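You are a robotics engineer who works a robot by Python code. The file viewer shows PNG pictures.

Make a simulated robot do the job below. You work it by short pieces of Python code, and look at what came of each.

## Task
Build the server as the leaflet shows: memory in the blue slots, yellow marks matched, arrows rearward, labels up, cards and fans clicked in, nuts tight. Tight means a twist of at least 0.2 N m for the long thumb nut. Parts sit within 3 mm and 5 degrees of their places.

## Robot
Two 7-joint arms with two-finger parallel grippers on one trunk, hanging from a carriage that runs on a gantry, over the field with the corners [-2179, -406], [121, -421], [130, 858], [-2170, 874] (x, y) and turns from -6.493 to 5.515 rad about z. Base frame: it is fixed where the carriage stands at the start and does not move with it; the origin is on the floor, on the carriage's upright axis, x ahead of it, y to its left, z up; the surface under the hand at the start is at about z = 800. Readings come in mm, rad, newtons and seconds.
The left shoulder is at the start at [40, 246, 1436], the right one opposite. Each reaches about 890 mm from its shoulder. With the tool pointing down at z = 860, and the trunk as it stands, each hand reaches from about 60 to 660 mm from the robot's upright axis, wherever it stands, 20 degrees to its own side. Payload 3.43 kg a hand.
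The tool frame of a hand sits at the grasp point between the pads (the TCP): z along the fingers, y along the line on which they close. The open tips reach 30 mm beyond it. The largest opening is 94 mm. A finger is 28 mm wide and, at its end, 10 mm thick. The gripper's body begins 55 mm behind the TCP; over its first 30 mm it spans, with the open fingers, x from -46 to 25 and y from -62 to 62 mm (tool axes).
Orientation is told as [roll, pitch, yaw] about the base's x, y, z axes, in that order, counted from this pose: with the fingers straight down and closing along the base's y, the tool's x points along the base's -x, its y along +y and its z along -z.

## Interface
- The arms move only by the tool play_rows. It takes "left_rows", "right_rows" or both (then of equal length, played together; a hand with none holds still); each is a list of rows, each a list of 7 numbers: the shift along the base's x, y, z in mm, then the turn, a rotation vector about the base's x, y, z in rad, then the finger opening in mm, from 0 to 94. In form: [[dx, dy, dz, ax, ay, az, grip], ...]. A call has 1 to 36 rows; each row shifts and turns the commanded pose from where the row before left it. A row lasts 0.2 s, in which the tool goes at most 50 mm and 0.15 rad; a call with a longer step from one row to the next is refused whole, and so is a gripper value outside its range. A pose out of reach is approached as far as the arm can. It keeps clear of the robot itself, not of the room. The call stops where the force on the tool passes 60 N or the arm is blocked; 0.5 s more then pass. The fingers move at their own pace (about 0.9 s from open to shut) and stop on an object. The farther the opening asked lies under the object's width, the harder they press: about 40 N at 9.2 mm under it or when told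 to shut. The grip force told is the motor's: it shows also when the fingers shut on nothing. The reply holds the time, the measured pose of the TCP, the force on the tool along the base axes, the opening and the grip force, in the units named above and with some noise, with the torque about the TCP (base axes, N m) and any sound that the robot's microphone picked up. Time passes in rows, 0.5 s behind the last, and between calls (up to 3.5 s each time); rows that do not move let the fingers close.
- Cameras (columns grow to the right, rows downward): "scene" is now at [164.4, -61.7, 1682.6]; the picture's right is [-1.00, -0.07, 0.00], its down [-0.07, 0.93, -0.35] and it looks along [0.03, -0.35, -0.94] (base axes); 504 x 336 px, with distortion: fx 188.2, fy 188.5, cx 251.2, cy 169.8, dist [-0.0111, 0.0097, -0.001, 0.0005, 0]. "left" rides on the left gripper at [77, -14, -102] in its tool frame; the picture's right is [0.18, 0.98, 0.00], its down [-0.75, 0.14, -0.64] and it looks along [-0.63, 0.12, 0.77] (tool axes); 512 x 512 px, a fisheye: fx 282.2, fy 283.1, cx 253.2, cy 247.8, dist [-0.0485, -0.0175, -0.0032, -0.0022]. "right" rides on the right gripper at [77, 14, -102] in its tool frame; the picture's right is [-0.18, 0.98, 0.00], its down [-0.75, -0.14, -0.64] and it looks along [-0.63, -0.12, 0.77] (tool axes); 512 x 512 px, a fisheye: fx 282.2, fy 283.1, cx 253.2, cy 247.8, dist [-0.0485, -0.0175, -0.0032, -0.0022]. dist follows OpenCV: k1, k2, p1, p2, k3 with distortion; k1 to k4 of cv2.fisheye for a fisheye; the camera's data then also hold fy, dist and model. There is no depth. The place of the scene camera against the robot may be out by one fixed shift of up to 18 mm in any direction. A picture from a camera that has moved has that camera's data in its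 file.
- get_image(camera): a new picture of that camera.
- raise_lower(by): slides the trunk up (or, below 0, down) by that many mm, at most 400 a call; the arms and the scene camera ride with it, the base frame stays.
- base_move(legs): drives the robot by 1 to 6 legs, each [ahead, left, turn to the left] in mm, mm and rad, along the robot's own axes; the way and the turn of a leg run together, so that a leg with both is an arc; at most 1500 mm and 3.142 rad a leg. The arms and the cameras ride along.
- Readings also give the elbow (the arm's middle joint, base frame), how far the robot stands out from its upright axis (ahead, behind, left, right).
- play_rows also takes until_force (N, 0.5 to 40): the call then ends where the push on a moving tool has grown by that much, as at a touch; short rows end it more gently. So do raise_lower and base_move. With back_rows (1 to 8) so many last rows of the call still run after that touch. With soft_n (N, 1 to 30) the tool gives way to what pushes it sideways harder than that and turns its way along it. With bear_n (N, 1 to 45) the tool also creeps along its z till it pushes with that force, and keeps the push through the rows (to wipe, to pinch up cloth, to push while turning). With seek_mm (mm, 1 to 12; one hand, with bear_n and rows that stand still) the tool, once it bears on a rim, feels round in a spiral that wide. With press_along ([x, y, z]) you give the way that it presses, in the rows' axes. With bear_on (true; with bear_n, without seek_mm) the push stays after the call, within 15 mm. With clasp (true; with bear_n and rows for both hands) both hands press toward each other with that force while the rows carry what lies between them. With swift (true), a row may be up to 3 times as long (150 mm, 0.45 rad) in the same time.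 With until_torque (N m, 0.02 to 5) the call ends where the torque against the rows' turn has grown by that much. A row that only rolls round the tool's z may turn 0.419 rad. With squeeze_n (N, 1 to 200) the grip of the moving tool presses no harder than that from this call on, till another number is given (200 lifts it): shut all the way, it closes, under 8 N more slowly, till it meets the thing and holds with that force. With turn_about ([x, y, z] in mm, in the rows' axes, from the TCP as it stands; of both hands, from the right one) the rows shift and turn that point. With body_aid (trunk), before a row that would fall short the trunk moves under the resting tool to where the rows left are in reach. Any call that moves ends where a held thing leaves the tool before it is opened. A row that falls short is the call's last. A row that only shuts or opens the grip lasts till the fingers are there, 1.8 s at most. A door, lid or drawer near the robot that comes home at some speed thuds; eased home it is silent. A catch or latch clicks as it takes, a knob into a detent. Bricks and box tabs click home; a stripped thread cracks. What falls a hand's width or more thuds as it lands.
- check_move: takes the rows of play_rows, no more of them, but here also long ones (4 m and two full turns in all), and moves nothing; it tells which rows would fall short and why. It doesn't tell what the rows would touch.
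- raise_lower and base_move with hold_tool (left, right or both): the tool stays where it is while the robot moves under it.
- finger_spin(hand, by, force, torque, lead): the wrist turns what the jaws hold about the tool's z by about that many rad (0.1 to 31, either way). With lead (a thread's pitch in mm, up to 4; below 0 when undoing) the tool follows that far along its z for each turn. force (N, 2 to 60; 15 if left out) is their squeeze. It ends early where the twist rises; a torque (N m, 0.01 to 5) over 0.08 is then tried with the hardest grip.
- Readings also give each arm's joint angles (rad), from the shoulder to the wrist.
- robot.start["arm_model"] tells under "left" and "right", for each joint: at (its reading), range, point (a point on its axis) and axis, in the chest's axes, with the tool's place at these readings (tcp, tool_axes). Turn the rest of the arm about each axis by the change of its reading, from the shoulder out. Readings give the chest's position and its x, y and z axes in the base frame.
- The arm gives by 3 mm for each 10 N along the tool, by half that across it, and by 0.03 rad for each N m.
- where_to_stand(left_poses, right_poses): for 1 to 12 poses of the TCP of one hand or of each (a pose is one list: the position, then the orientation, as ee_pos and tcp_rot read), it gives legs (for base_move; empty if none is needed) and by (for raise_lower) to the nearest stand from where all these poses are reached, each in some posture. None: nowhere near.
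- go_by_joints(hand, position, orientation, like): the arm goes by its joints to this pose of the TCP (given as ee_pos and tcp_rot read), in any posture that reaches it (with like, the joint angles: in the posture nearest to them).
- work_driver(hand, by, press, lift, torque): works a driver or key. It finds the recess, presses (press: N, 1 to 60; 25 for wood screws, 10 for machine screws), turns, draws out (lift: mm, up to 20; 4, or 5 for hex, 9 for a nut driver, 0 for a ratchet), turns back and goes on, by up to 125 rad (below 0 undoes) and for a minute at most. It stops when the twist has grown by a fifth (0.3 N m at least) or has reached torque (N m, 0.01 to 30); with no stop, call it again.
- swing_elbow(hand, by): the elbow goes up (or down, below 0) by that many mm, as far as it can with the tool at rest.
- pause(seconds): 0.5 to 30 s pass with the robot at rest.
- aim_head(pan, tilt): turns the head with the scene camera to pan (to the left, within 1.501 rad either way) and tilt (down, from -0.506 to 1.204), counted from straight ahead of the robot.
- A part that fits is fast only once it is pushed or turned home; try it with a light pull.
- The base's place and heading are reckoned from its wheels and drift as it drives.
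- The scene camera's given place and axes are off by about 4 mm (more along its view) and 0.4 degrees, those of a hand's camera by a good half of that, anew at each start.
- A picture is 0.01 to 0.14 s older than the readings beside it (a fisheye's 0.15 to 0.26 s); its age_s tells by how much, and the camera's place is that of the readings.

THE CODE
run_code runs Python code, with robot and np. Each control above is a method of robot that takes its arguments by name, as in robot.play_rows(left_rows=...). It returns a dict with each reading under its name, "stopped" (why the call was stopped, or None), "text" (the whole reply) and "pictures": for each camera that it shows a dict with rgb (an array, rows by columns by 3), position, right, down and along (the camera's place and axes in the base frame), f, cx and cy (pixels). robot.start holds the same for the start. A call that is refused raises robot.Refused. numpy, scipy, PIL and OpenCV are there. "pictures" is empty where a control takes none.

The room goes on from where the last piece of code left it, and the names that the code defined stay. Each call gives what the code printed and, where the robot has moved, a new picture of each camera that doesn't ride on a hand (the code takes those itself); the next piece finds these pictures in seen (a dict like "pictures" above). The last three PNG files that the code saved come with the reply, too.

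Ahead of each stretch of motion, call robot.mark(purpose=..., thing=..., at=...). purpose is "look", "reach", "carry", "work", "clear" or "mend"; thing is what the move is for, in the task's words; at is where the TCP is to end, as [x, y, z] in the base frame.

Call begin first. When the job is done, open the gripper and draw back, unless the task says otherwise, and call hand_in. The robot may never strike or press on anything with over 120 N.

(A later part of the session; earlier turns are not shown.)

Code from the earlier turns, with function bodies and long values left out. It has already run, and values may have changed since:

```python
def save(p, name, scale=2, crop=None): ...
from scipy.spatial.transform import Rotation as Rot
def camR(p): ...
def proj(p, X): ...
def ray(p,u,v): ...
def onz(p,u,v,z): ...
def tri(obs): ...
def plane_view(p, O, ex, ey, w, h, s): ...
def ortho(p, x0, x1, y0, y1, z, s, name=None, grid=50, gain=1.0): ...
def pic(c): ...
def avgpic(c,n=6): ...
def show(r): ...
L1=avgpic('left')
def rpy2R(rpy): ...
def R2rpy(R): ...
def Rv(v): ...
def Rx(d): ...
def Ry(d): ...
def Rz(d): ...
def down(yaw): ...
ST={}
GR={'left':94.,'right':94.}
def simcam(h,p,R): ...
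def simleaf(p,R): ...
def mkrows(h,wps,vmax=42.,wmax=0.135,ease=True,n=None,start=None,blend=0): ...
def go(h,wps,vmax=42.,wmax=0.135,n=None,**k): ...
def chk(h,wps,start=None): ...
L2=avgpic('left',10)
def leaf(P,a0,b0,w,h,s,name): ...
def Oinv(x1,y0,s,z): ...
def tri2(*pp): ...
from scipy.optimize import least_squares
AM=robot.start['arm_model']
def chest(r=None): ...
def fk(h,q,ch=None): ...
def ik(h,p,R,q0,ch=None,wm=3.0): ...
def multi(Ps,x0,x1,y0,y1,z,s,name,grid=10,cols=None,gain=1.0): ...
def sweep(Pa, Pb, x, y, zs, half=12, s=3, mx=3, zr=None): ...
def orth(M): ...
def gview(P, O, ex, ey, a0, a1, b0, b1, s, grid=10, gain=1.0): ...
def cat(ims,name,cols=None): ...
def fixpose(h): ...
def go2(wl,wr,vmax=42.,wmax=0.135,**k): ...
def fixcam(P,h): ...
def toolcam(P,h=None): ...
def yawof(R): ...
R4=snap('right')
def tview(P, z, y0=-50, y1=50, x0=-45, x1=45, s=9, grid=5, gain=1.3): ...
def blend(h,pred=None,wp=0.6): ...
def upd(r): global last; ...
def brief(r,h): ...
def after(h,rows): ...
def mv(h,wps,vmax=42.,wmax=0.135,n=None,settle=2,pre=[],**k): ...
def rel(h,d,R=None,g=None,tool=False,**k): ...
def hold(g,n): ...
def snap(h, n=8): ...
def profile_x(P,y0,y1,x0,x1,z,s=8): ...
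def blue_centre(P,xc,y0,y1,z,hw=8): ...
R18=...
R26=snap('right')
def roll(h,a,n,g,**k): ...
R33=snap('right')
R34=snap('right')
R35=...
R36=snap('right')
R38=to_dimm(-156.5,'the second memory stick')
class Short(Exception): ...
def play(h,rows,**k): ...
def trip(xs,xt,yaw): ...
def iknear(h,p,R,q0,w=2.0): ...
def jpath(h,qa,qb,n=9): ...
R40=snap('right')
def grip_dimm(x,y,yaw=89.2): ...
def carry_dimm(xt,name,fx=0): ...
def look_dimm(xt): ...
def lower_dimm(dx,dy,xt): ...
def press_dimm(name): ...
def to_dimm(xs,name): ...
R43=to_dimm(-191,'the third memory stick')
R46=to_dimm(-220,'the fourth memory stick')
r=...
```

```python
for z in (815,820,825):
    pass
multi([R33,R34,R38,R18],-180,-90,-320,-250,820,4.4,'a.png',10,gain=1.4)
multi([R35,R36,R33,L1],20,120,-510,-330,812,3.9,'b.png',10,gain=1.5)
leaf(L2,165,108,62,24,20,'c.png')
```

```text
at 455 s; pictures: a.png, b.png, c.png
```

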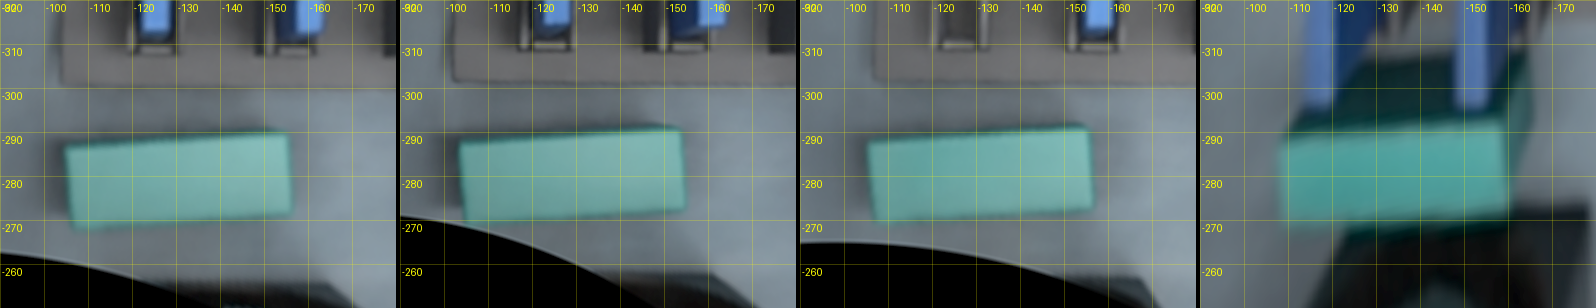

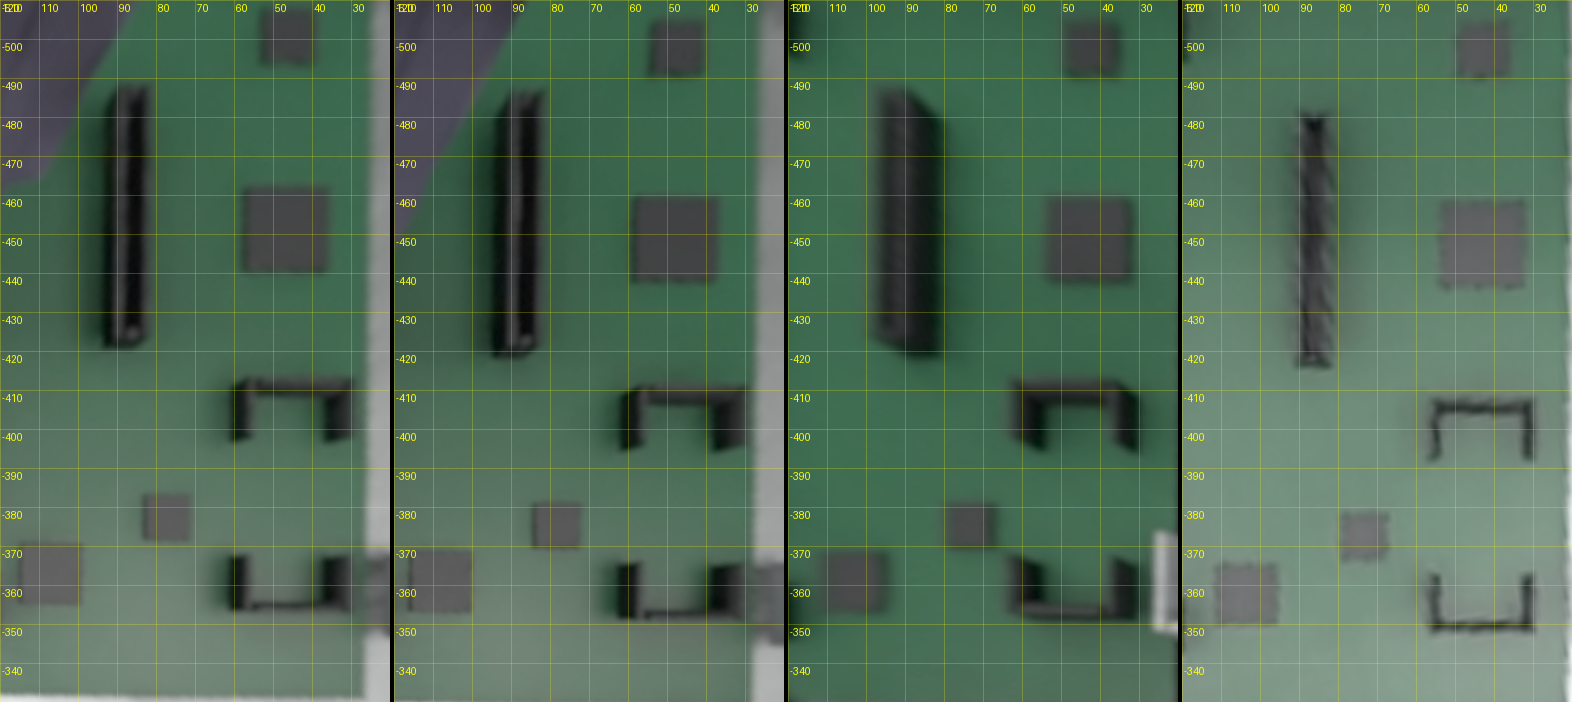

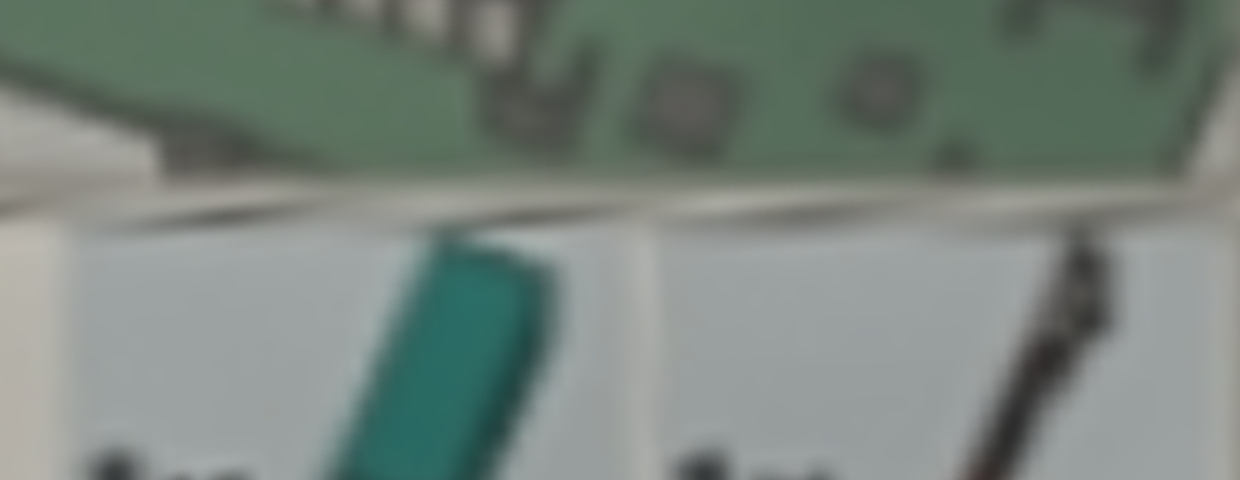

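```python
p0=ST['right']['p'].copy()
wp=[(p0+[0,0,32],None,11),([p0[0]-22,-425,938],None,40),([-70,-320,940],None,62),([-130.5,-282,910],down(93.5),None),([-130.5,-280,878],None,None)]
nxt=[([-130.5,-280,841],None,None),([-130.5,-282,900],None,None),([-110,-300,945],down(75),None),([25,-375,945],down(5),None),([45.5,-381.5,900],down(-0.7),None),([45.5,-381.5,849],None,None)]
chk('right',wp); chk('right',wp+nxt)
```

```text
every row is in reach
every row is in reach
at 455 s; pictures: scene
```

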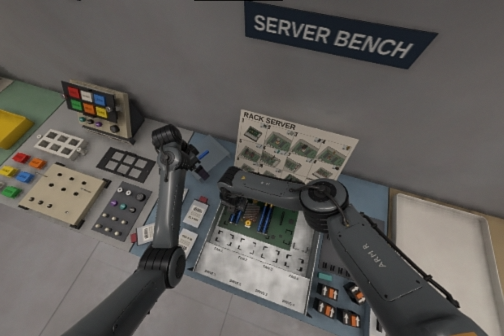

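```python
wp=[(p0+[0,0,32],None,11),([p0[0]-22,-425,940],None,40),([-115,-290,942],down(92),62),([-130.5,-280,915],down(93.5),None),([-130.5,-280,878],None,None)]
c=chk('right',wp)
if 'every row' in c['text']:
    robot.mark(purpose='reach', thing='the teal block', at=[-130.5,-280,878])
    mv('right',wp,pre=[[0,0,-1.5,0,0,0,11]]+hold(11,2))
    R49=snap('right'); save(R49,'r.png',2); ortho(R49,-180,-80,-320,-230,818,7,'a.png',5,1.4)
```

```text
every row is in reach
right t=459.6 est=[-131.5 -280.3  878.3] read=[-132.8, -281.9, 878.3] rpy=[-0.1 -0.  93.4] w=61.8 gf=0.1 F=[-0.1, -0.8, 0.2] T=[0.01, 0.01, 0.0] q=[ 0.9   1.18 -2.17  2.14 -0.46 -0.77 -0.76]
at 460 s; pictures: scene, r.png, a.png
```

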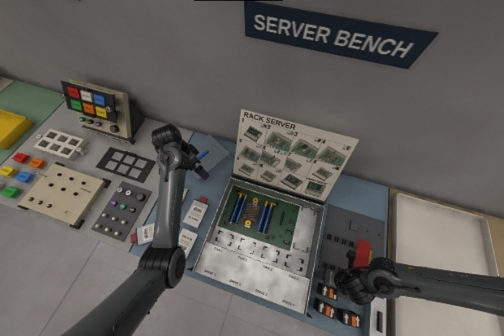

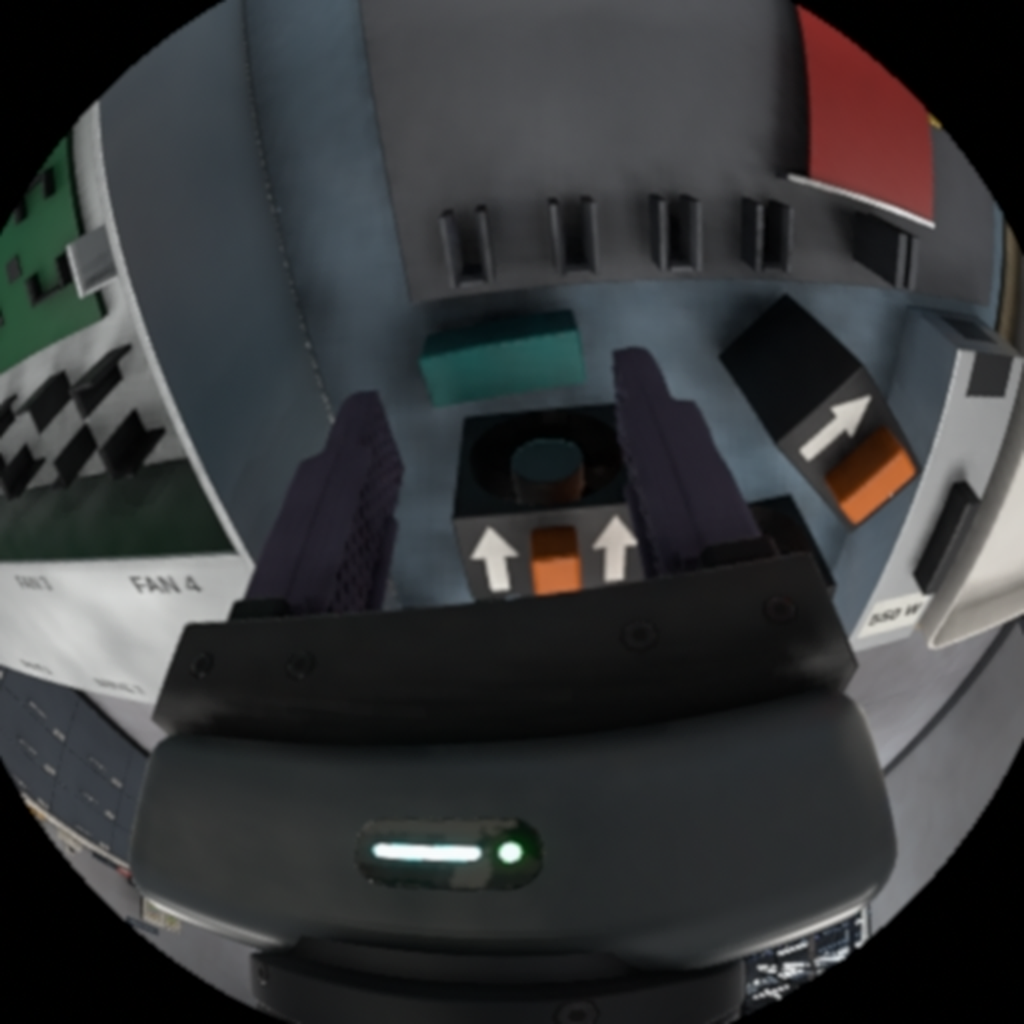

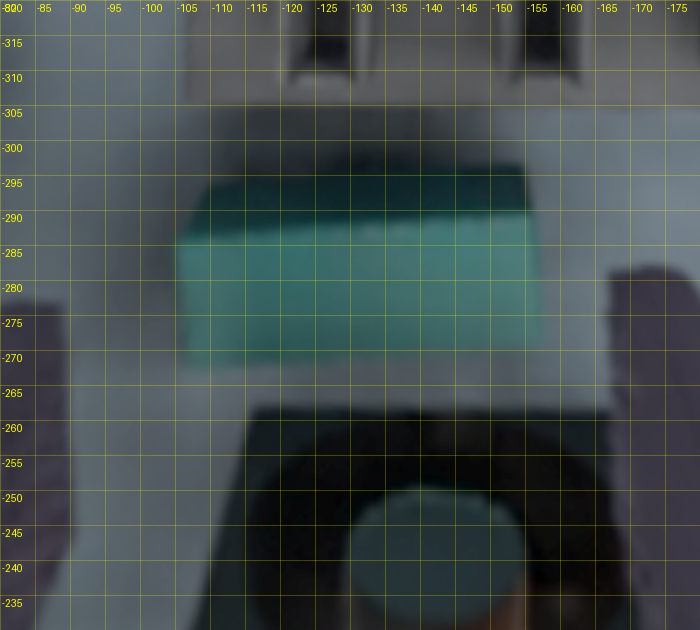

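```python
mv('right',[([-131.4,-279.5,862],down(94.2),60),([-131.4,-279.5,842],None,60)],vmax=12,settle=1)
r=play('right',hold(44,4))
if not 46<ST['right']['w']<53: raise Short('no block')
R50=snap('right')
wp=[([-131,-281,905],None,None),([-115,-298,945],down(78),None),([25,-375,945],down(5),None),([45.5,-381.5,905],down(-0.7),None),([45.5,-381.5,868],None,None)]
c=chk('right',wp)
if 'every row' in c['text']:
    robot.mark(purpose='carry', thing='the teal block', at=[45.5,-381.5,868])
    mv('right',wp,pre=[[0,0,5,0,0,0,44]])
    R51=snap('right'); L25=snap('left'); save(R51,'r.png',2)
    cat([ortho(R51,0,90,-425,-340,817,8,None,5,1.5),tview(R51,22,-40,40,-40,40,8.5)],'a.png')
```

```text
right t=461.3 est=[-130.9 -279.3  842. ] read=[-129.4, -280.9, 841.9] rpy=[-0.1  0.  94.3] w=59.3 gf=0.0 F=[-0.3, 0.1, 0.0] T=[0.0, 0.05, -0.02] q=[ 0.83  1.1  -2.17  2.03 -0.37 -0.74 -0.81]
right t=462.9 est=[-130.5 -279.1  842. ] read=[-129.4, -280.8, 841.8] rpy=[-0.2  0.1 94.3] w=51.0 gf=24.4 F=[0.1, 0.4, 0.1] T=[0.03, -0.01, 0.03] q=[ 0.83  1.1  -2.17  2.03 -0.37 -0.74 -0.81]
every row is in reach
right t=466.8 est=[  45.  -381.9  869.1] read=[43.8, -382.9, 870.4] rpy=[ 0.  -0.  -0.7] w=51.0 gf=24.3 F=[-0.2, -0.1, 0.0] T=[-0.01, 0.0, 0.01] q=[ 0.93  0.66 -1.82  1.81 -1.01 -0.63  1.36]
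at 467 s; pictures: scene, r.png, a.png
```

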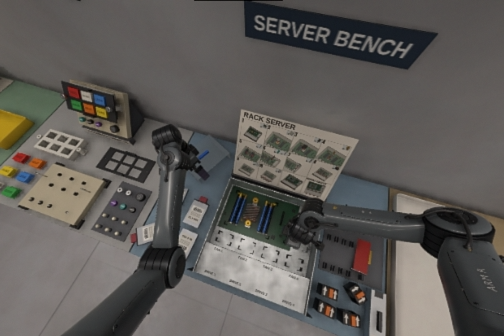

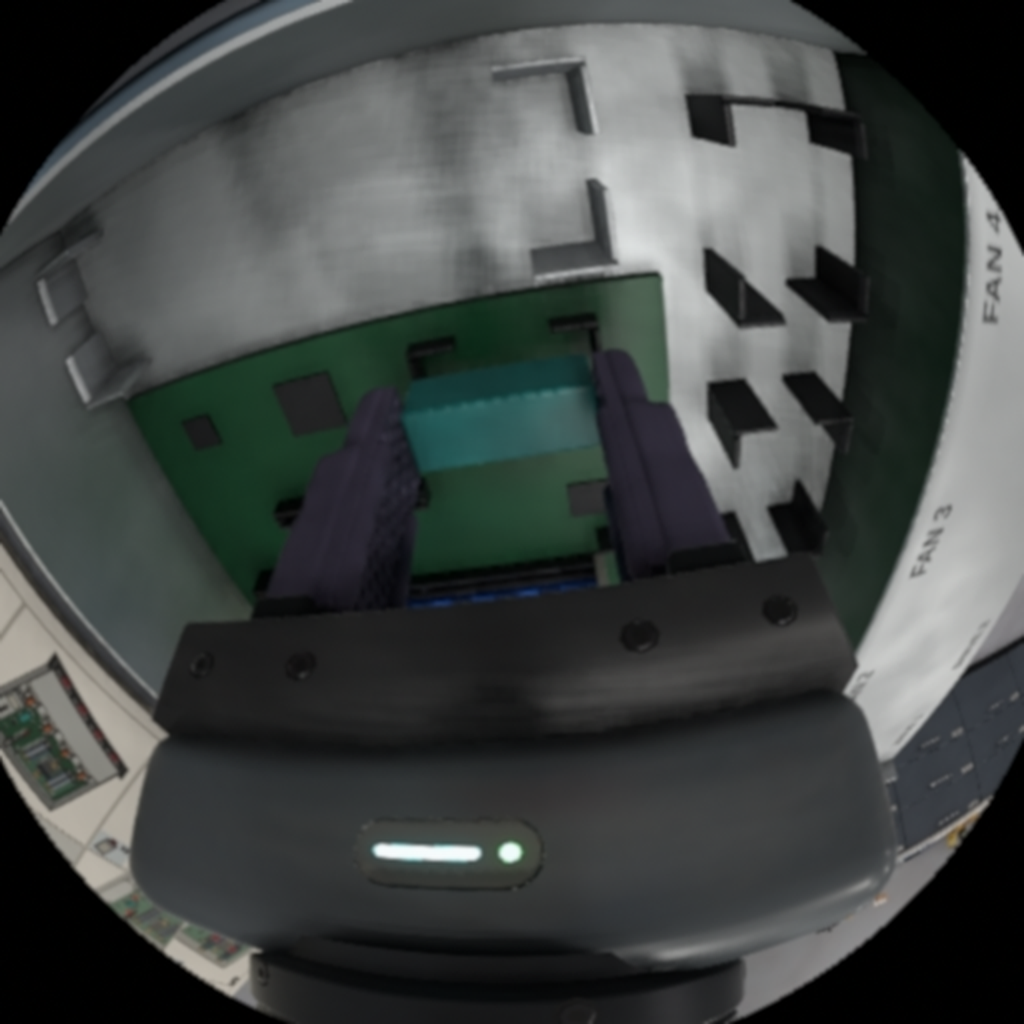

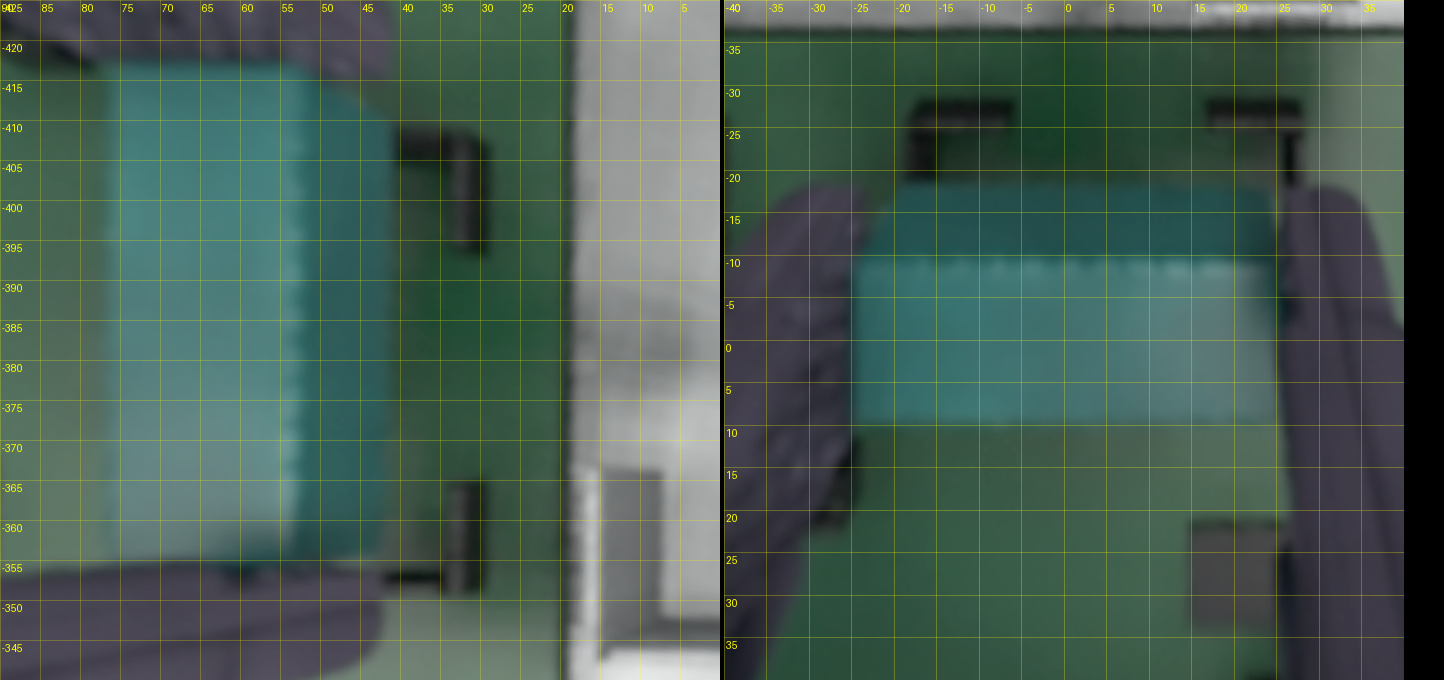

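```python
g=GR['right']
r=play('right',[[-0.4,1.5,-2,0,0,0,g],[-0.2,0.9,-3,0,0,0,g]]+[[0,0,-2,0,0,0,g]]*9,until_force=4)
R52=snap('right'); L26=snap('left')
cat([ortho(R52,0,90,-425,-340,817,8,None,5,1.5),ortho(L26,0,90,-425,-340,817,8,None,5,1.5)],'a.png')
```

```text
right t=469.2 est=[  45.7 -380.1  853. ] read=[45.2, -381.1, 853.0] rpy=[-0.1 -0.1 -0.7] w=51.0 gf=24.4 F=[0.0, 0.7, 0.6] T=[-0.02, 0.01, 0.02] q=[ 0.9   0.65 -1.83  1.76 -0.96 -0.63  1.31]
   >> stopped in row 9 (right hand): the force on the tool changed by as much as was asked; the commanded pose now lies on the row's line, as far along as the tool got
at 469 s; pictures: scene, a.png
```

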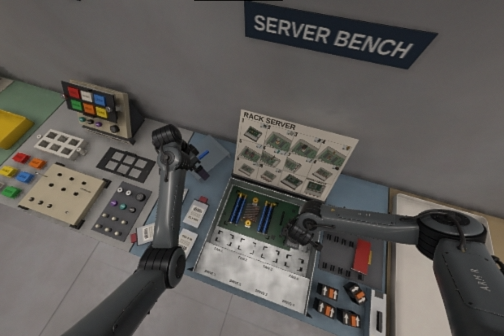

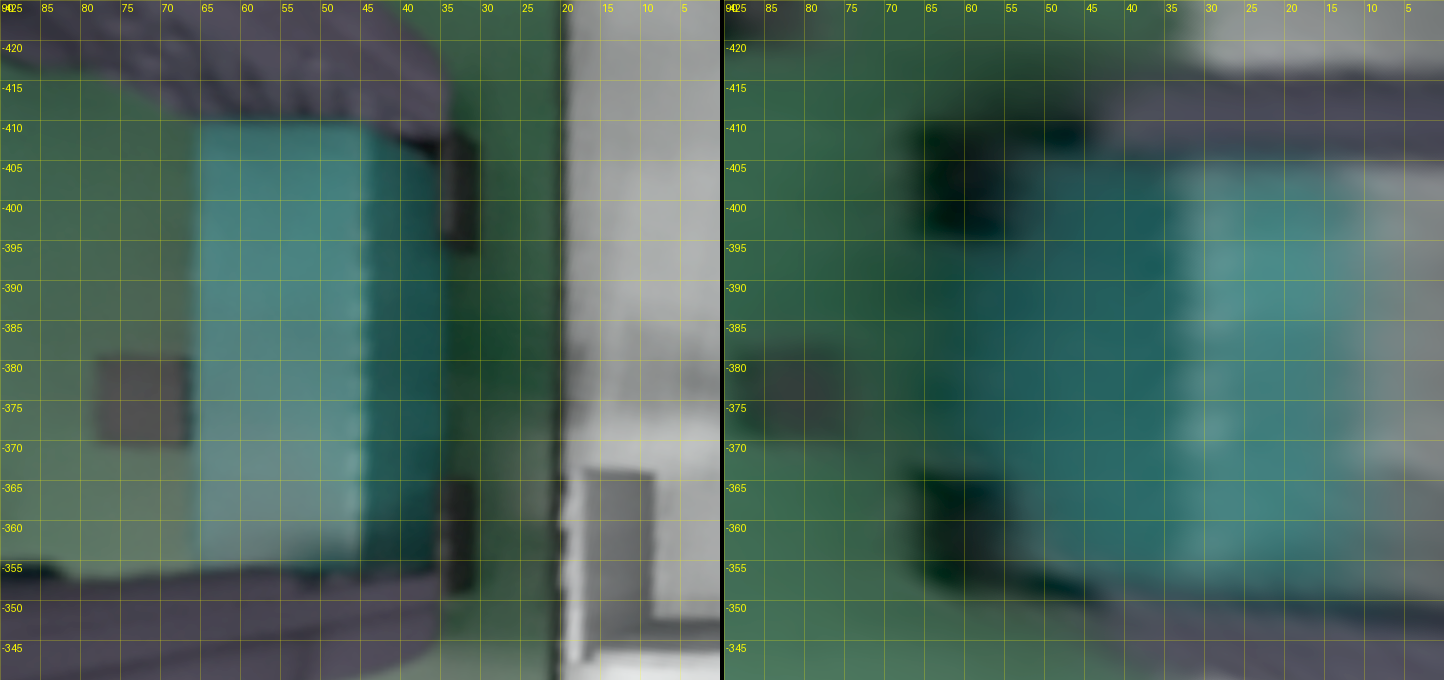

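```python
r=play('right',[[0,0,-1,0,0,0,g]]*8,until_force=12)
R53=snap('right')
cat([ortho(R52,10,80,-425,-340,817,8,None,5,1.5),ortho(R53,10,80,-425,-340,817,8,None,5,1.5)],'a.png')
```

```text
right t=470.7 est=[  45.7 -380.3  853. ] read=[45.1, -381.4, 853.0] rpy=[-0.1 -0.1 -0.7] w=51.0 gf=24.6 F=[0.0, 0.2, 1.2] T=[-0.03, 0.03, -0.04] q=[ 0.9   0.65 -1.83  1.76 -0.97 -0.64  1.31]
   >> stopped in row 5 (right hand): the force on the tool changed by as much as was asked; the commanded pose now lies on the row's line, as far along as the tool got
at 471 s; pictures: scene, a.png
```

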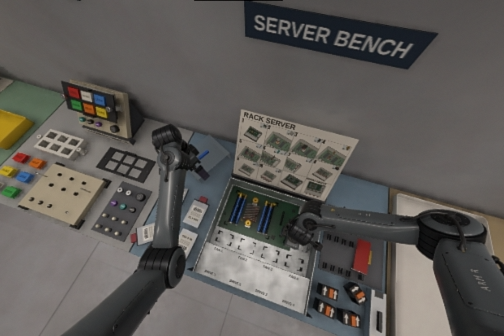

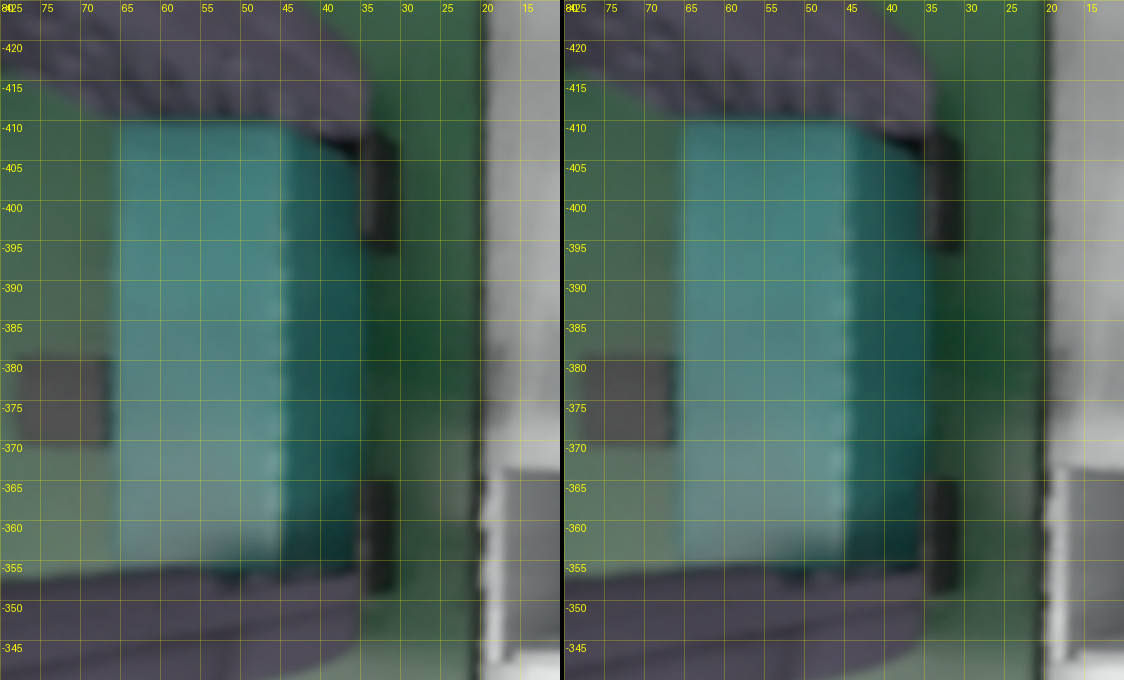

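```python
robot.mark(purpose='clear', thing='the teal block', at=[45.7,-380.3,880])
r=mv('right',[(ST['right']['p']+[0,0,25],None,60)],pre=hold(60,3),vmax=16,settle=1)
R54=snap('right')
cat([ortho(R54,10,80,-425,-340,817,8,None,5,1.5)],'a.png')
multi([R46,R26,R18,R33,R49,R40],-320,-210,-480,-300,818,4.5,'b.png',10,cols=3,gain=1.5)
```

```text
right t=472.7 est=[  45.3 -380.1  878.1] read=[44.1, -380.3, 878.1] rpy=[-0.1 -0.1 -0.7] w=60.0 gf=0.1 F=[-0.6, -0.4, 0.7] T=[0.02, -0.01, 0.02] q=[ 0.93  0.68 -1.8   1.84 -1.04 -0.64  1.37]
at 473 s; pictures: scene, a.png, b.png
```

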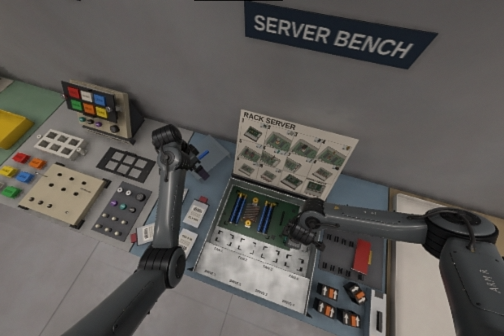

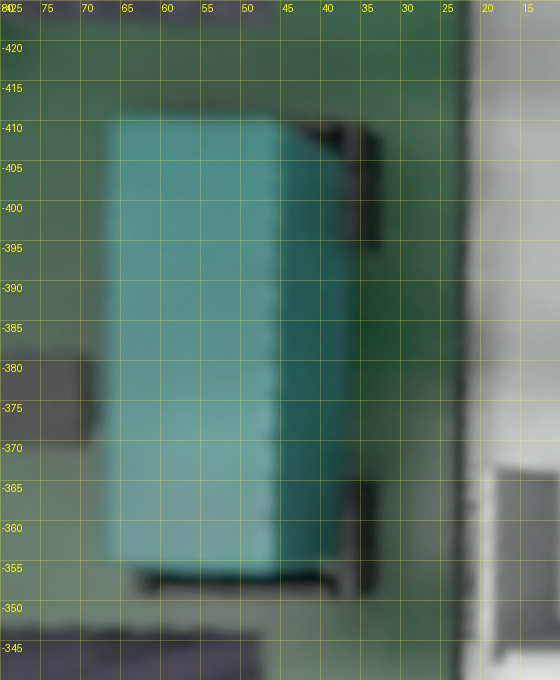

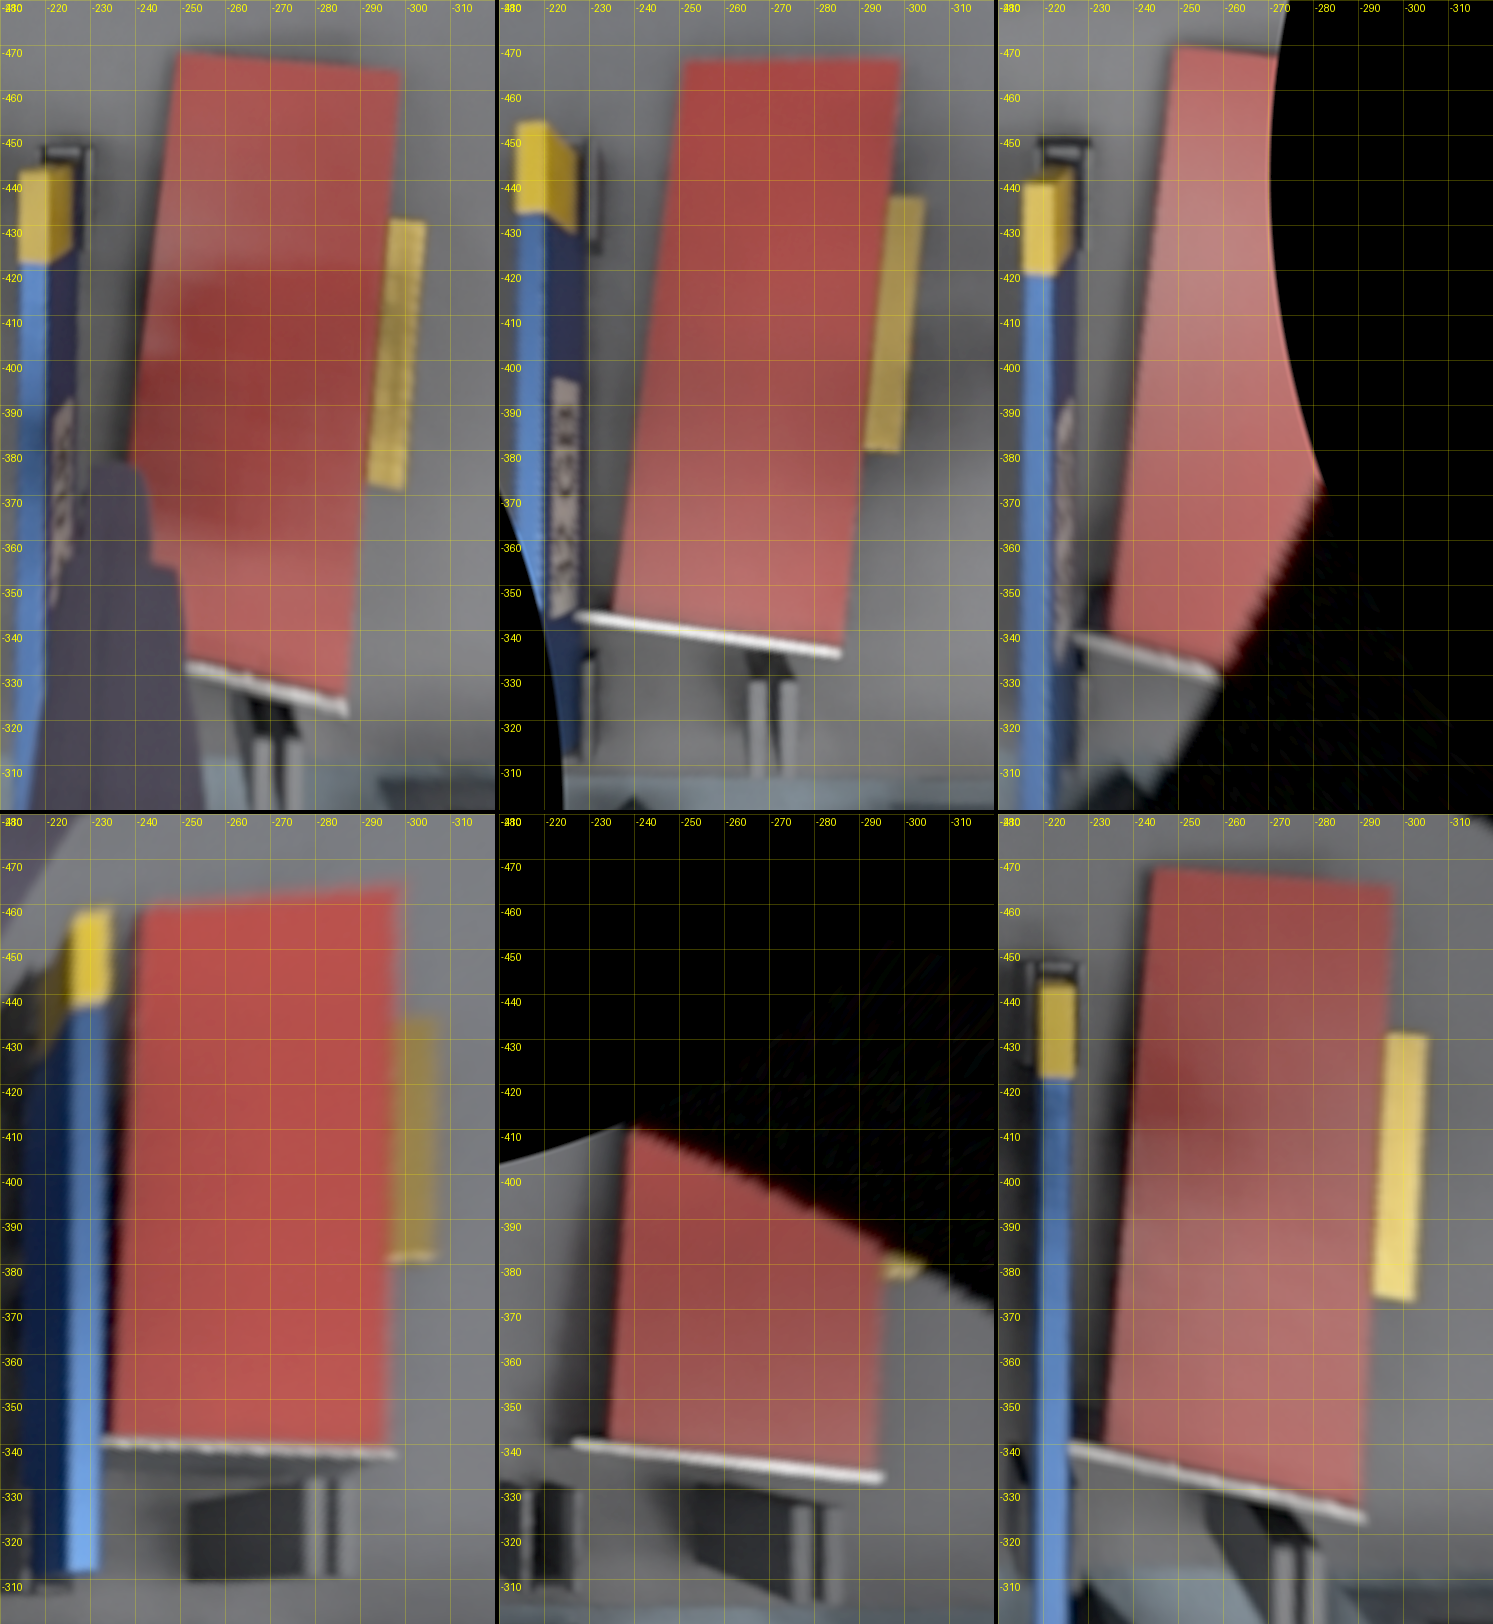

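```python
Ps=[R46,R26,R18,R33,R49,R40]
def pk(i,u,v): return (Ps[i],np.array([-210-(u-499*(i%3))/4.5,-480+(v-814*(i//3))/4.5,818]))
pts={'top_rear':[pk(0,178,52),pk(1,684,60),pk(2,1175,45),pk(3,143,903),pk(5,1155,866)],
'bot_rear':[pk(0,402,71),pk(1,901,58),pk(3,403,884),pk(5,1394,885)],
'top_front':[pk(1,612,612),pk(2,1107,634),pk(3,109,1437),pk(4,607,1441),pk(5,1103,1448)],
'bot_front':[pk(0,347,703),pk(1,841,647),pk(3,388,1446),pk(4,874,1470),pk(5,1362,1510)],
'conn_rear':[pk(0,426,221),pk(1,924,197),pk(3,440,1014),pk(5,1428,1035)],
'conn_front':[pk(0,404,489),pk(1,900,452),pk(3,436,1257),pk(5,1415,1301)],
'brk_top':[pk(1,575,616),pk(2,1073,636),pk(4,572,1442),pk(5,1069,1447)],
'holder':[pk(0,263,738),pk(1,758,681),pk(3,316,1479),pk(4,802,1506),pk(5,1283,1546)]}
CP={}
for k,v in pts.items(): CP[k],res=tri2(*v); print(k,CP[k],res)
u=(CP['top_front']-CP['top_rear']+CP['bot_front']-CP['bot_rear']); print('len',np.linalg.norm(u)/2); u/=np.linalg.norm(u)
v=(CP['top_front']-CP['bot_front']+CP['top_rear']-CP['bot_rear']); print('h',np.linalg.norm(v)/2,u@v/np.linalg.norm(v)); v-=u*(u@v); v/=np.linalg.norm(v); n=np.cross(u,v); print(u,v,n)
CU,CV,CN=u,v,n
for k in CP: print(k,(CP[k]-CP['bot_rear'])@np.array([u,v,n]).T)
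save(R4,'a.png',5,(400,90,512,230))
```

```text
top_rear [-250.027 -469.711  808.322] [0.6   1.847 0.54  0.615 1.11 ]
bot_rear [-298.709 -464.66   818.797] [0.568 1.841 0.815 1.136]
top_front [-233.784 -341.44   819.307] [3.087 1.091 0.439 0.785 1.582]
bot_front [-282.464 -336.565  831.094] [1.72  2.802 0.393 1.01  1.102]
conn_rear [-302.3   -432.327  823.285] [0.624 2.077 0.799 0.994]
conn_front [-295.846 -377.433  827.999] [0.793 2.061 0.662 0.992]
brk_top [-226.119 -341.272  819.701] [2.32  1.149 0.949 1.11 ]
holder [-265.643 -329.873  832.462] [1.101 2.626 0.432 0.714 0.943]
len 129.73131319477847
h 50.18338063654341 0.0038409025749471097
[0.125 0.988 0.09 ] [ 0.97  -0.103 -0.222] [-0.21   0.115 -0.971]
top_rear [ 0.165 50.048 -0.647]
bot_rear [0. 0. 0.]
top_front [129.924  50.183  -0.   ]
bot_front [129.703  -0.135  -0.647]
conn_rear [31.9   -7.799  0.11 ]
conn_front [87.369 -8.226  0.479]
brk_top [131.085  57.51   -1.975]
holder [138.544  15.183  -4.744]
at 473 s; pictures: a.png
```

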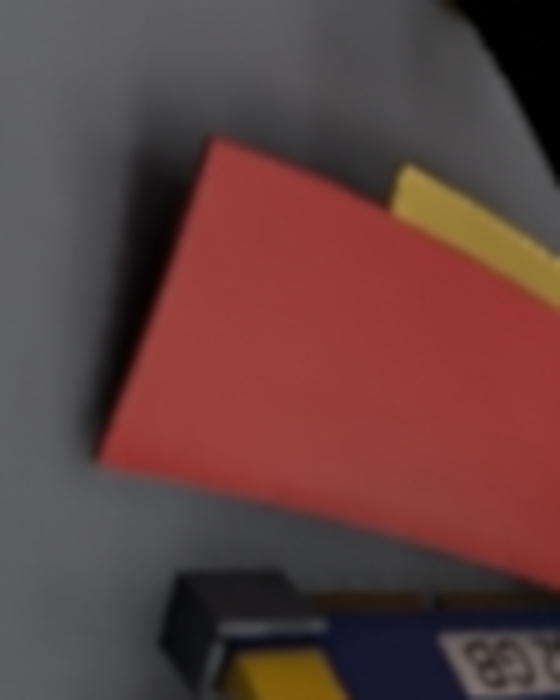

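```python
Rpick=np.stack([-CU,-CV,CN],1)
gp=CP['bot_rear']+109*CU+25*CV
Ppick=gp-23.5*CN; print(Ppick,yawof(Rpick))
def handover(psi,C):
    # C: the point of the card (u=60, v=25) ; returns poses of the right and the left tool
    n=Rz(psi)@np.array([1.,0,0]); v=np.array([0,0,1.]); u=np.cross(v,n); C=np.array(C,float)
    return (C+49*u-23.5*n,np.stack([-u,-v,n],1)),(C+25*v+15*v,down(psi+90))
approach=[([30,-378,942],down(15),None),([-200,-360,942],down(75),58),(Ppick-60*CN,Rpick,58),(Ppick-35*CN,None,None)]
for psi,C in ((-45,[20,-450,1000]),(-70,[20,-470,1000]),(-20,[20,-430,1000])):
    (pr,Rr),(pl,Rl)=handover(psi,C)
    wr=approach+[(Ppick,None,None),(Ppick+[0,0,90],None,None),(0.5*(Ppick+pr)+[0,0,70],Rv(0.4*Rot.from_matrix(Rr@Rpick.T).as_rotvec())@Rpick,None),(pr,Rr,None)]
    print(psi); chk('right',wr)
    chk('left',[([300,-460,1090],down(-60),20),(pl+[0,0,60],Rl,None),(pl,None,None),(pl+[0,0,10],None,None),([87,-453,980],down(-90.7),None),([87,-453,885],None,None)])
    q,e=iknear('right',pr,Rr,[0.6,0.9,-1.5,1.9,-0.5,0.3,0.]); print(np.round(q,2),round(e,2),np.round(fk('right',q)[2][3:6]).tolist())
    q,e=iknear('left',pl,Rl,[0.4,-0.1,-0.6,1.5,0.2,-1.9,2.]); print(np.round(q,2),round(e,2),np.round(fk('left',q)[2][3:6]).tolist())
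```

```text
[-255.88  -362.227  845.84 ] [12.888 -5.148 82.778]
-45
every row is in reach
left hand would fall short: row 2, 3, 4, 5, 6, 7, 8, 9, 10, 11, 12, 13, 14, 15, 16, 17, 18, 19, 20, 21, 22, 23, 24, 25, 26, 27, 28, 29, 30, 31, 32, 33, 34, 35, 36 (row 2: the arm would meet the robot's body; short by 8.0 mm and 0.035 rad; the last pose is in reach with the trunk moved by -350.0 mm; with body_aid the robot looks for a place from which the rows are in reach)
[-0.11  0.92 -1.33  1.87  1.01  0.29 -1.01] 0.05 [[-351.0, -224.0, 1209.0], [-141.0, -203.0, 1019.0], [-96.0, -264.0, 1000.0]]
[ 0.36 -0.4  -1.04  1.32  0.41 -1.85  2.73] 4.77 [[250.0, -177.0, 1162.0], [51.0, -375.0, 1207.0], [23.0, -445.0, 1230.0]]
-70
every row is in reach
left hand would fall short: row 3, 4, 5, 6, 7, 8, 9, 10, 11, 12, 13, 14, 15, 16, 17, 18 (row 3: the arm would meet the robot's body; short by 27.0 mm and 0.14 rad; the last pose is in reach with the trunk moved by -350.0 mm; with body_aid the robot looks for a place from which the rows are in reach)
[-0.24  0.58 -1.11  1.81  1.18  0.13 -1.21] 0.05 [[-280.0, -159.0, 1145.0], [-30.0, -179.0, 1010.0], [-7.0, -253.0, 1000.0]]
[ 0.37 -0.4  -1.    1.31  0.34 -1.81  2.33] 14.46 [[252.0, -180.0, 1163.0], [59.0, -385.0, 1207.0], [29.0, -454.0, 1229.0]]
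-20
every row is in reach
left hand would fall short: row 2, 3, 4, 5, 6, 7, 8, 9, 10, 11, 12, 13, 14, 15, 16, 17, 18, 19, 20, 21, 22, 23, 24, 25, 26, 27, 28, 29, 30, 31, 32, 33, 34, 35, 36 (row 2: the arm would meet the robot's body; short by 15.0 mm and 0.07 rad; the last pose is in reach with the trunk moved by -350.0 mm; with body_aid the robot looks for a place from which the rows are in reach)
[ 0.07  1.13 -1.47  1.84  0.76  0.59 -0.89] 0.04 [[-381.0, -269.0, 1266.0], [-215.0, -263.0, 1034.0], [-164.0, -311.0, 1000.0]]
[ 0.39 -0.39 -1.16  1.32  0.7  -1.91  2.99] 0.03 [[255.0, -182.0, 1163.0], [34.0, -358.0, 1204.0], [20.0, -430.0, 1230.0]]
at 473 s; pictures: scene
```

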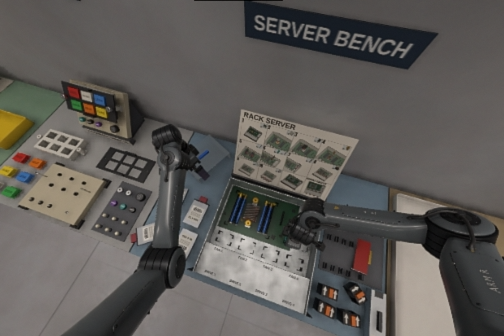

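```python
def chk2(wl,wr,nl=26,nr=10):
    b=mkrows('right',wr,n=nr); a=mkrows('left',wl,n=nl)
    r=robot.check_move(left_rows=hold(GR['left'],nr)+a,right_rows=b+hold(b[-1][6],nl)); print('  ',r['text'][:260]); return r
for psi,C in ((-70,[130,-450,990]),(-90,[130,-470,990]),(-45,[130,-430,990])):
    (pr,Rr),(pl,Rl)=handover(psi,C)
    wr=[([45,-380,960],None,None),(pr,Rr,None)]
    print(psi)
    print('  cam on free end'); chk2([([380,-500,1020],down(-90),20),([250,-480,1060],down(-45),20),(pl+[0,0,40],Rl,None),(pl,None,None)],wr)
    print('  cam on bracket end'); chk2([([330,-490,1050],down(psi-80),20),(pl+[0,0,40],down(psi-90),None),(pl,None,None)],wr)
for y,like in ((-90.7,[0.3,-0.2,-0.6,1.3,0.2,-1.5,.5]),(89.3,[0.3,-0.2,-0.6,1.3,0.2,-1.5,-2.5])):
    for z in (980,885):
        q,e,m,pts=ik('left',np.array([87,-453,z],float),down(y),np.array(like)); print(y,z,np.round(q,2),round(e,1),round(m,2),np.round(pts[3]))
```

```text
-70
  cam on free end
   left hand would fall short: row 13, 14, 15, 16, 17, 18, 19, 20, 21, 22, 23, 24, 25, 26, 27, 28, 29, 30, 31, 32, 33, 34, 35, 36 (row 13: the arm would meet the robot's body; short by 4.0 mm and 0.017 rad; the last pose is in reach with the trunk moved by -50.0 
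  cam on bracket end
   left hand would fall short: row 29, 30, 31, 32, 33, 34, 35, 36 (row 29: the arm would meet the robot's body; short by 18.0 mm and 0.017 rad; another posture of the arm reaches the last pose; with body_aid the robot looks for a place from which the rows are in 
-90
  cam on free end
   left hand would fall short: row 14, 15, 16, 17, 18, 19, 20, 21, 22, 23, 24, 25, 26, 27, 28, 29, 30, 31, 32, 33, 34, 35, 36 (row 14: the arm would meet the robot's body; short by 15.0 mm and 0.07 rad; the last pose is in reach with the trunk moved by -100.0 mm;
  cam on bracket end
   left hand would fall short: row 29, 30, 31 (row 29: the arm would meet the robot's body; short by 7.0 mm and 0.0 rad; another posture of the arm reaches the last pose; with body_aid the robot looks for a place from which the rows are in reach)
right hand would
-45
  cam on free end
   left hand would fall short: row 13, 14, 15, 16, 17, 18, 19, 20, 21, 22, 23, 24, 25, 26, 27, 28, 29, 30, 31, 32, 33, 34, 35, 36 (row 13: the arm would meet the robot's body; short by 12.0 mm and 0.052 rad; the last pose is in reach with the trunk moved by 100.0
  cam on bracket end
   left hand would fall short: row 20, 21, 22, 23, 24, 25, 26, 27, 28, 29, 30, 31, 32, 33, 34, 35, 36 (row 20: the arm would meet the robot's body; short by 4.0 mm and 0.0 rad; the last pose is in reach with the trunk moved by 100.0 mm; with body_aid the robot lo
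-90.7 980 [ 0.28 -0.29 -0.9   1.35  0.25 -1.75  0.36] 0.1 0.11 [ 281. -150. 1137.]
-90.7 885 [ 0.39 -0.28 -0.81  0.98 -0.69 -1.42  1.21] 0.1 0.12 [ 295. -184. 1152.]
89.3 980 [ 0.25 -0.33 -0.71  1.33 -0.43 -1.75 -2.27] 0.1 0.07 [ 270. -148. 1139.]
89.3 885 [ 0.46 -0.29 -0.85  0.92 -0.88 -1.35 -1.73] 0.1 0.12 [ 299. -202. 1162.]
at 473 s; pictures: scene
```

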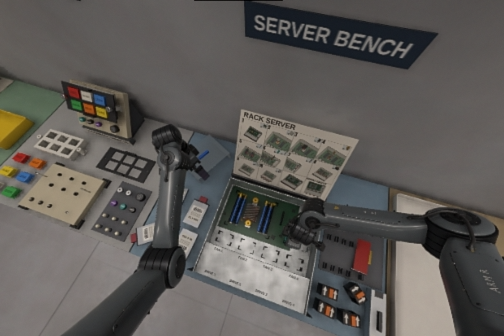

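```python
def ikc(h,p,R,q0,ch,w=2.0):
    rg=np.array(AM[h]['range']); q0=np.array(q0,float)
    def f(q):
        pp,RR,_=fk(h,q,ch); return np.r_[pp-p,200*Rot.from_matrix(RR@R.T).as_rotvec(),w*(q-q0)]
    s=least_squares(f,np.clip(q0,rg[:,0]+1e-3,rg[:,1]-1e-3),bounds=(rg[:,0],rg[:,1])); q=s.x
    return q,np.linalg.norm(s.fun[:6]),np.min(np.minimum(q-rg[:,0],rg[:,1]-q)),fk(h,q,ch)[2]
cp,cR=chest()
for nm,ch in (('now',(cp,cR)),('shift',(cp+[-90,10,0],cR)),('turn',(cp+[0,30,0],Rz(-88)))):
    print(nm)
    for lab,p,y,q7 in (('slot',[87,-453,885],-90.7,2.6),('slot',[87,-453,885],89.3,-0.3),('slothi',[87,-453,980],89.3,-0.3),('ho',[130,-450,1030],180,1.2),('ho',[130,-450,1030],225,2.0)):
        q,e,m,pts=ikc('left',np.array(p,float),down(y),[1.2,0.1,-1.9,1.3,-1.1,-0.35,q7],ch); print('  ',lab,y,np.round(q,2),round(e,1),round(m,2),np.round(pts[3]))
```

```text
now
   slot -90.7 [ 1.06 -0.38 -1.96  0.8  -1.11 -0.21  2.47] 0.0 0.02 [ 295. -307. 1280.]
   slot 89.3 [ 1.09 -0.4  -2.03  0.81 -1.09 -0.15 -0.62] 0.1 0.0 [ 293. -310. 1287.]
   slothi 89.3 [ 1.27 -0.3  -1.86  1.13 -1.27 -0.18 -0.45] 0.0 0.1 [ 331. -336. 1335.]
   ho 180 [ 1.36 -0.15 -1.78  1.37 -1.36 -0.17  1.2 ] 0.0 0.11 [ 386. -344. 1361.]
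   ho 225 [ 1.36 -0.15 -1.78  1.37 -1.36 -0.17  1.99] 0.0 0.11 [ 385. -344. 1362.]
shift
   slot -90.7 [ 1.13 -0.14 -1.94  1.03 -1.09 -0.23  2.44] 0.0 0.27 [ 292. -307. 1286.]
   slot 89.3 [ 1.16 -0.15 -2.    1.05 -1.06 -0.18 -0.66] 0.0 0.25 [ 289. -311. 1294.]
   slothi 89.3 [ 1.31 -0.06 -1.86  1.32 -1.24 -0.18 -0.51] 0.0 0.23 [ 323. -326. 1343.]
   ho 180 [ 1.39  0.08 -1.79  1.5  -1.32 -0.16  1.11] 0.0 0.14 [ 372. -321. 1371.]
   ho 225 [ 1.39  0.08 -1.79  1.5  -1.32 -0.16  1.89] 0.0 0.14 [ 372. -321. 1371.]
turn
   slot -90.7 [ 1.11 -0.07 -1.87  1.02 -1.11 -0.26  2.63] 0.0 0.33 [ 320. -351. 1281.]
   slot 89.3 [ 1.14 -0.08 -1.94  1.04 -1.08 -0.21 -0.47] 0.0 0.32 [ 316. -354. 1289.]
   slothi 89.3 [ 1.29  0.   -1.82  1.31 -1.26 -0.2  -0.31] 0.0 0.21 [ 345. -377. 1338.]
   ho 180 [ 1.37  0.16 -1.76  1.53 -1.34 -0.19  1.34] 0.0 0.12 [ 397. -383. 1366.]
   ho 225 [ 1.38  0.16 -1.76  1.53 -1.34 -0.18  2.13] 0.0 0.12 [ 397. -383. 1366.]
at 473 s; pictures: none, as the robot has not moved
```

```python
robot.mark(purpose='reach', thing='the red card', at=list(Ppick-35*CN))
mv('right',[([42,-380,915],None,None),([10,-378,948],down(15),58)],settle=0)
r=upd(robot.base_move(legs=[[-37,-83,0]])); blend('right'); blend('left'); brief(r,'right'); print(r['robot x, y, heading'])
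wp=[([-215,-362,940],down(70),58),(Ppick-62*CN,Rpick,58),(Ppick-35*CN,None,None)]
c=chk('right',wp)
if 'every row' in c['text']:
    mv('right',wp,settle=3)
    R55=snap('right'); save(R55,'r.png',2)
    cat([tview(R55,58.5,-45,45,-30,120,6.5)],'a.png')
```

```text
right t=474.0 est=[   9.9 -378.1  948.4] read=[8.7, -378.5, 949.1] rpy=[ 0.3 -0.1 14.9] w=58.0 gf=0.1 F=[0.0, 0.2, -0.6] T=[0.01, 0.01, -0.01] q=[ 1.06  0.83 -1.81  2.09 -1.18 -0.59  1.24]
right t=475.4 est=[ -81.  -368.8  948.4] read=[-82.0, -369.8, 947.6] rpy=[ 0.4  0.1 14.7] w=58.0 gf=0.0 F=[0.0, 0.5, 0.0] T=[0.0, 0.02, 0.0] q=[ 1.06  0.82 -1.81  2.09 -1.19 -0.59  1.25]
[21.2, -43.0, -1.255]
every row is in reach
right t=478.5 est=[-248.7 -365.9  879.9] read=[-249.1, -367.0, 879.5] rpy=[12.8 -5.2 82.7] w=58.0 gf=0.1 F=[0.3, 0.0, -0.4] T=[-0.01, 0.01, 0.0] q=[ 1.04  1.04 -2.02  1.9  -1.02 -0.51 -0.31]
at 479 s; pictures: scene, r.png, a.png
```

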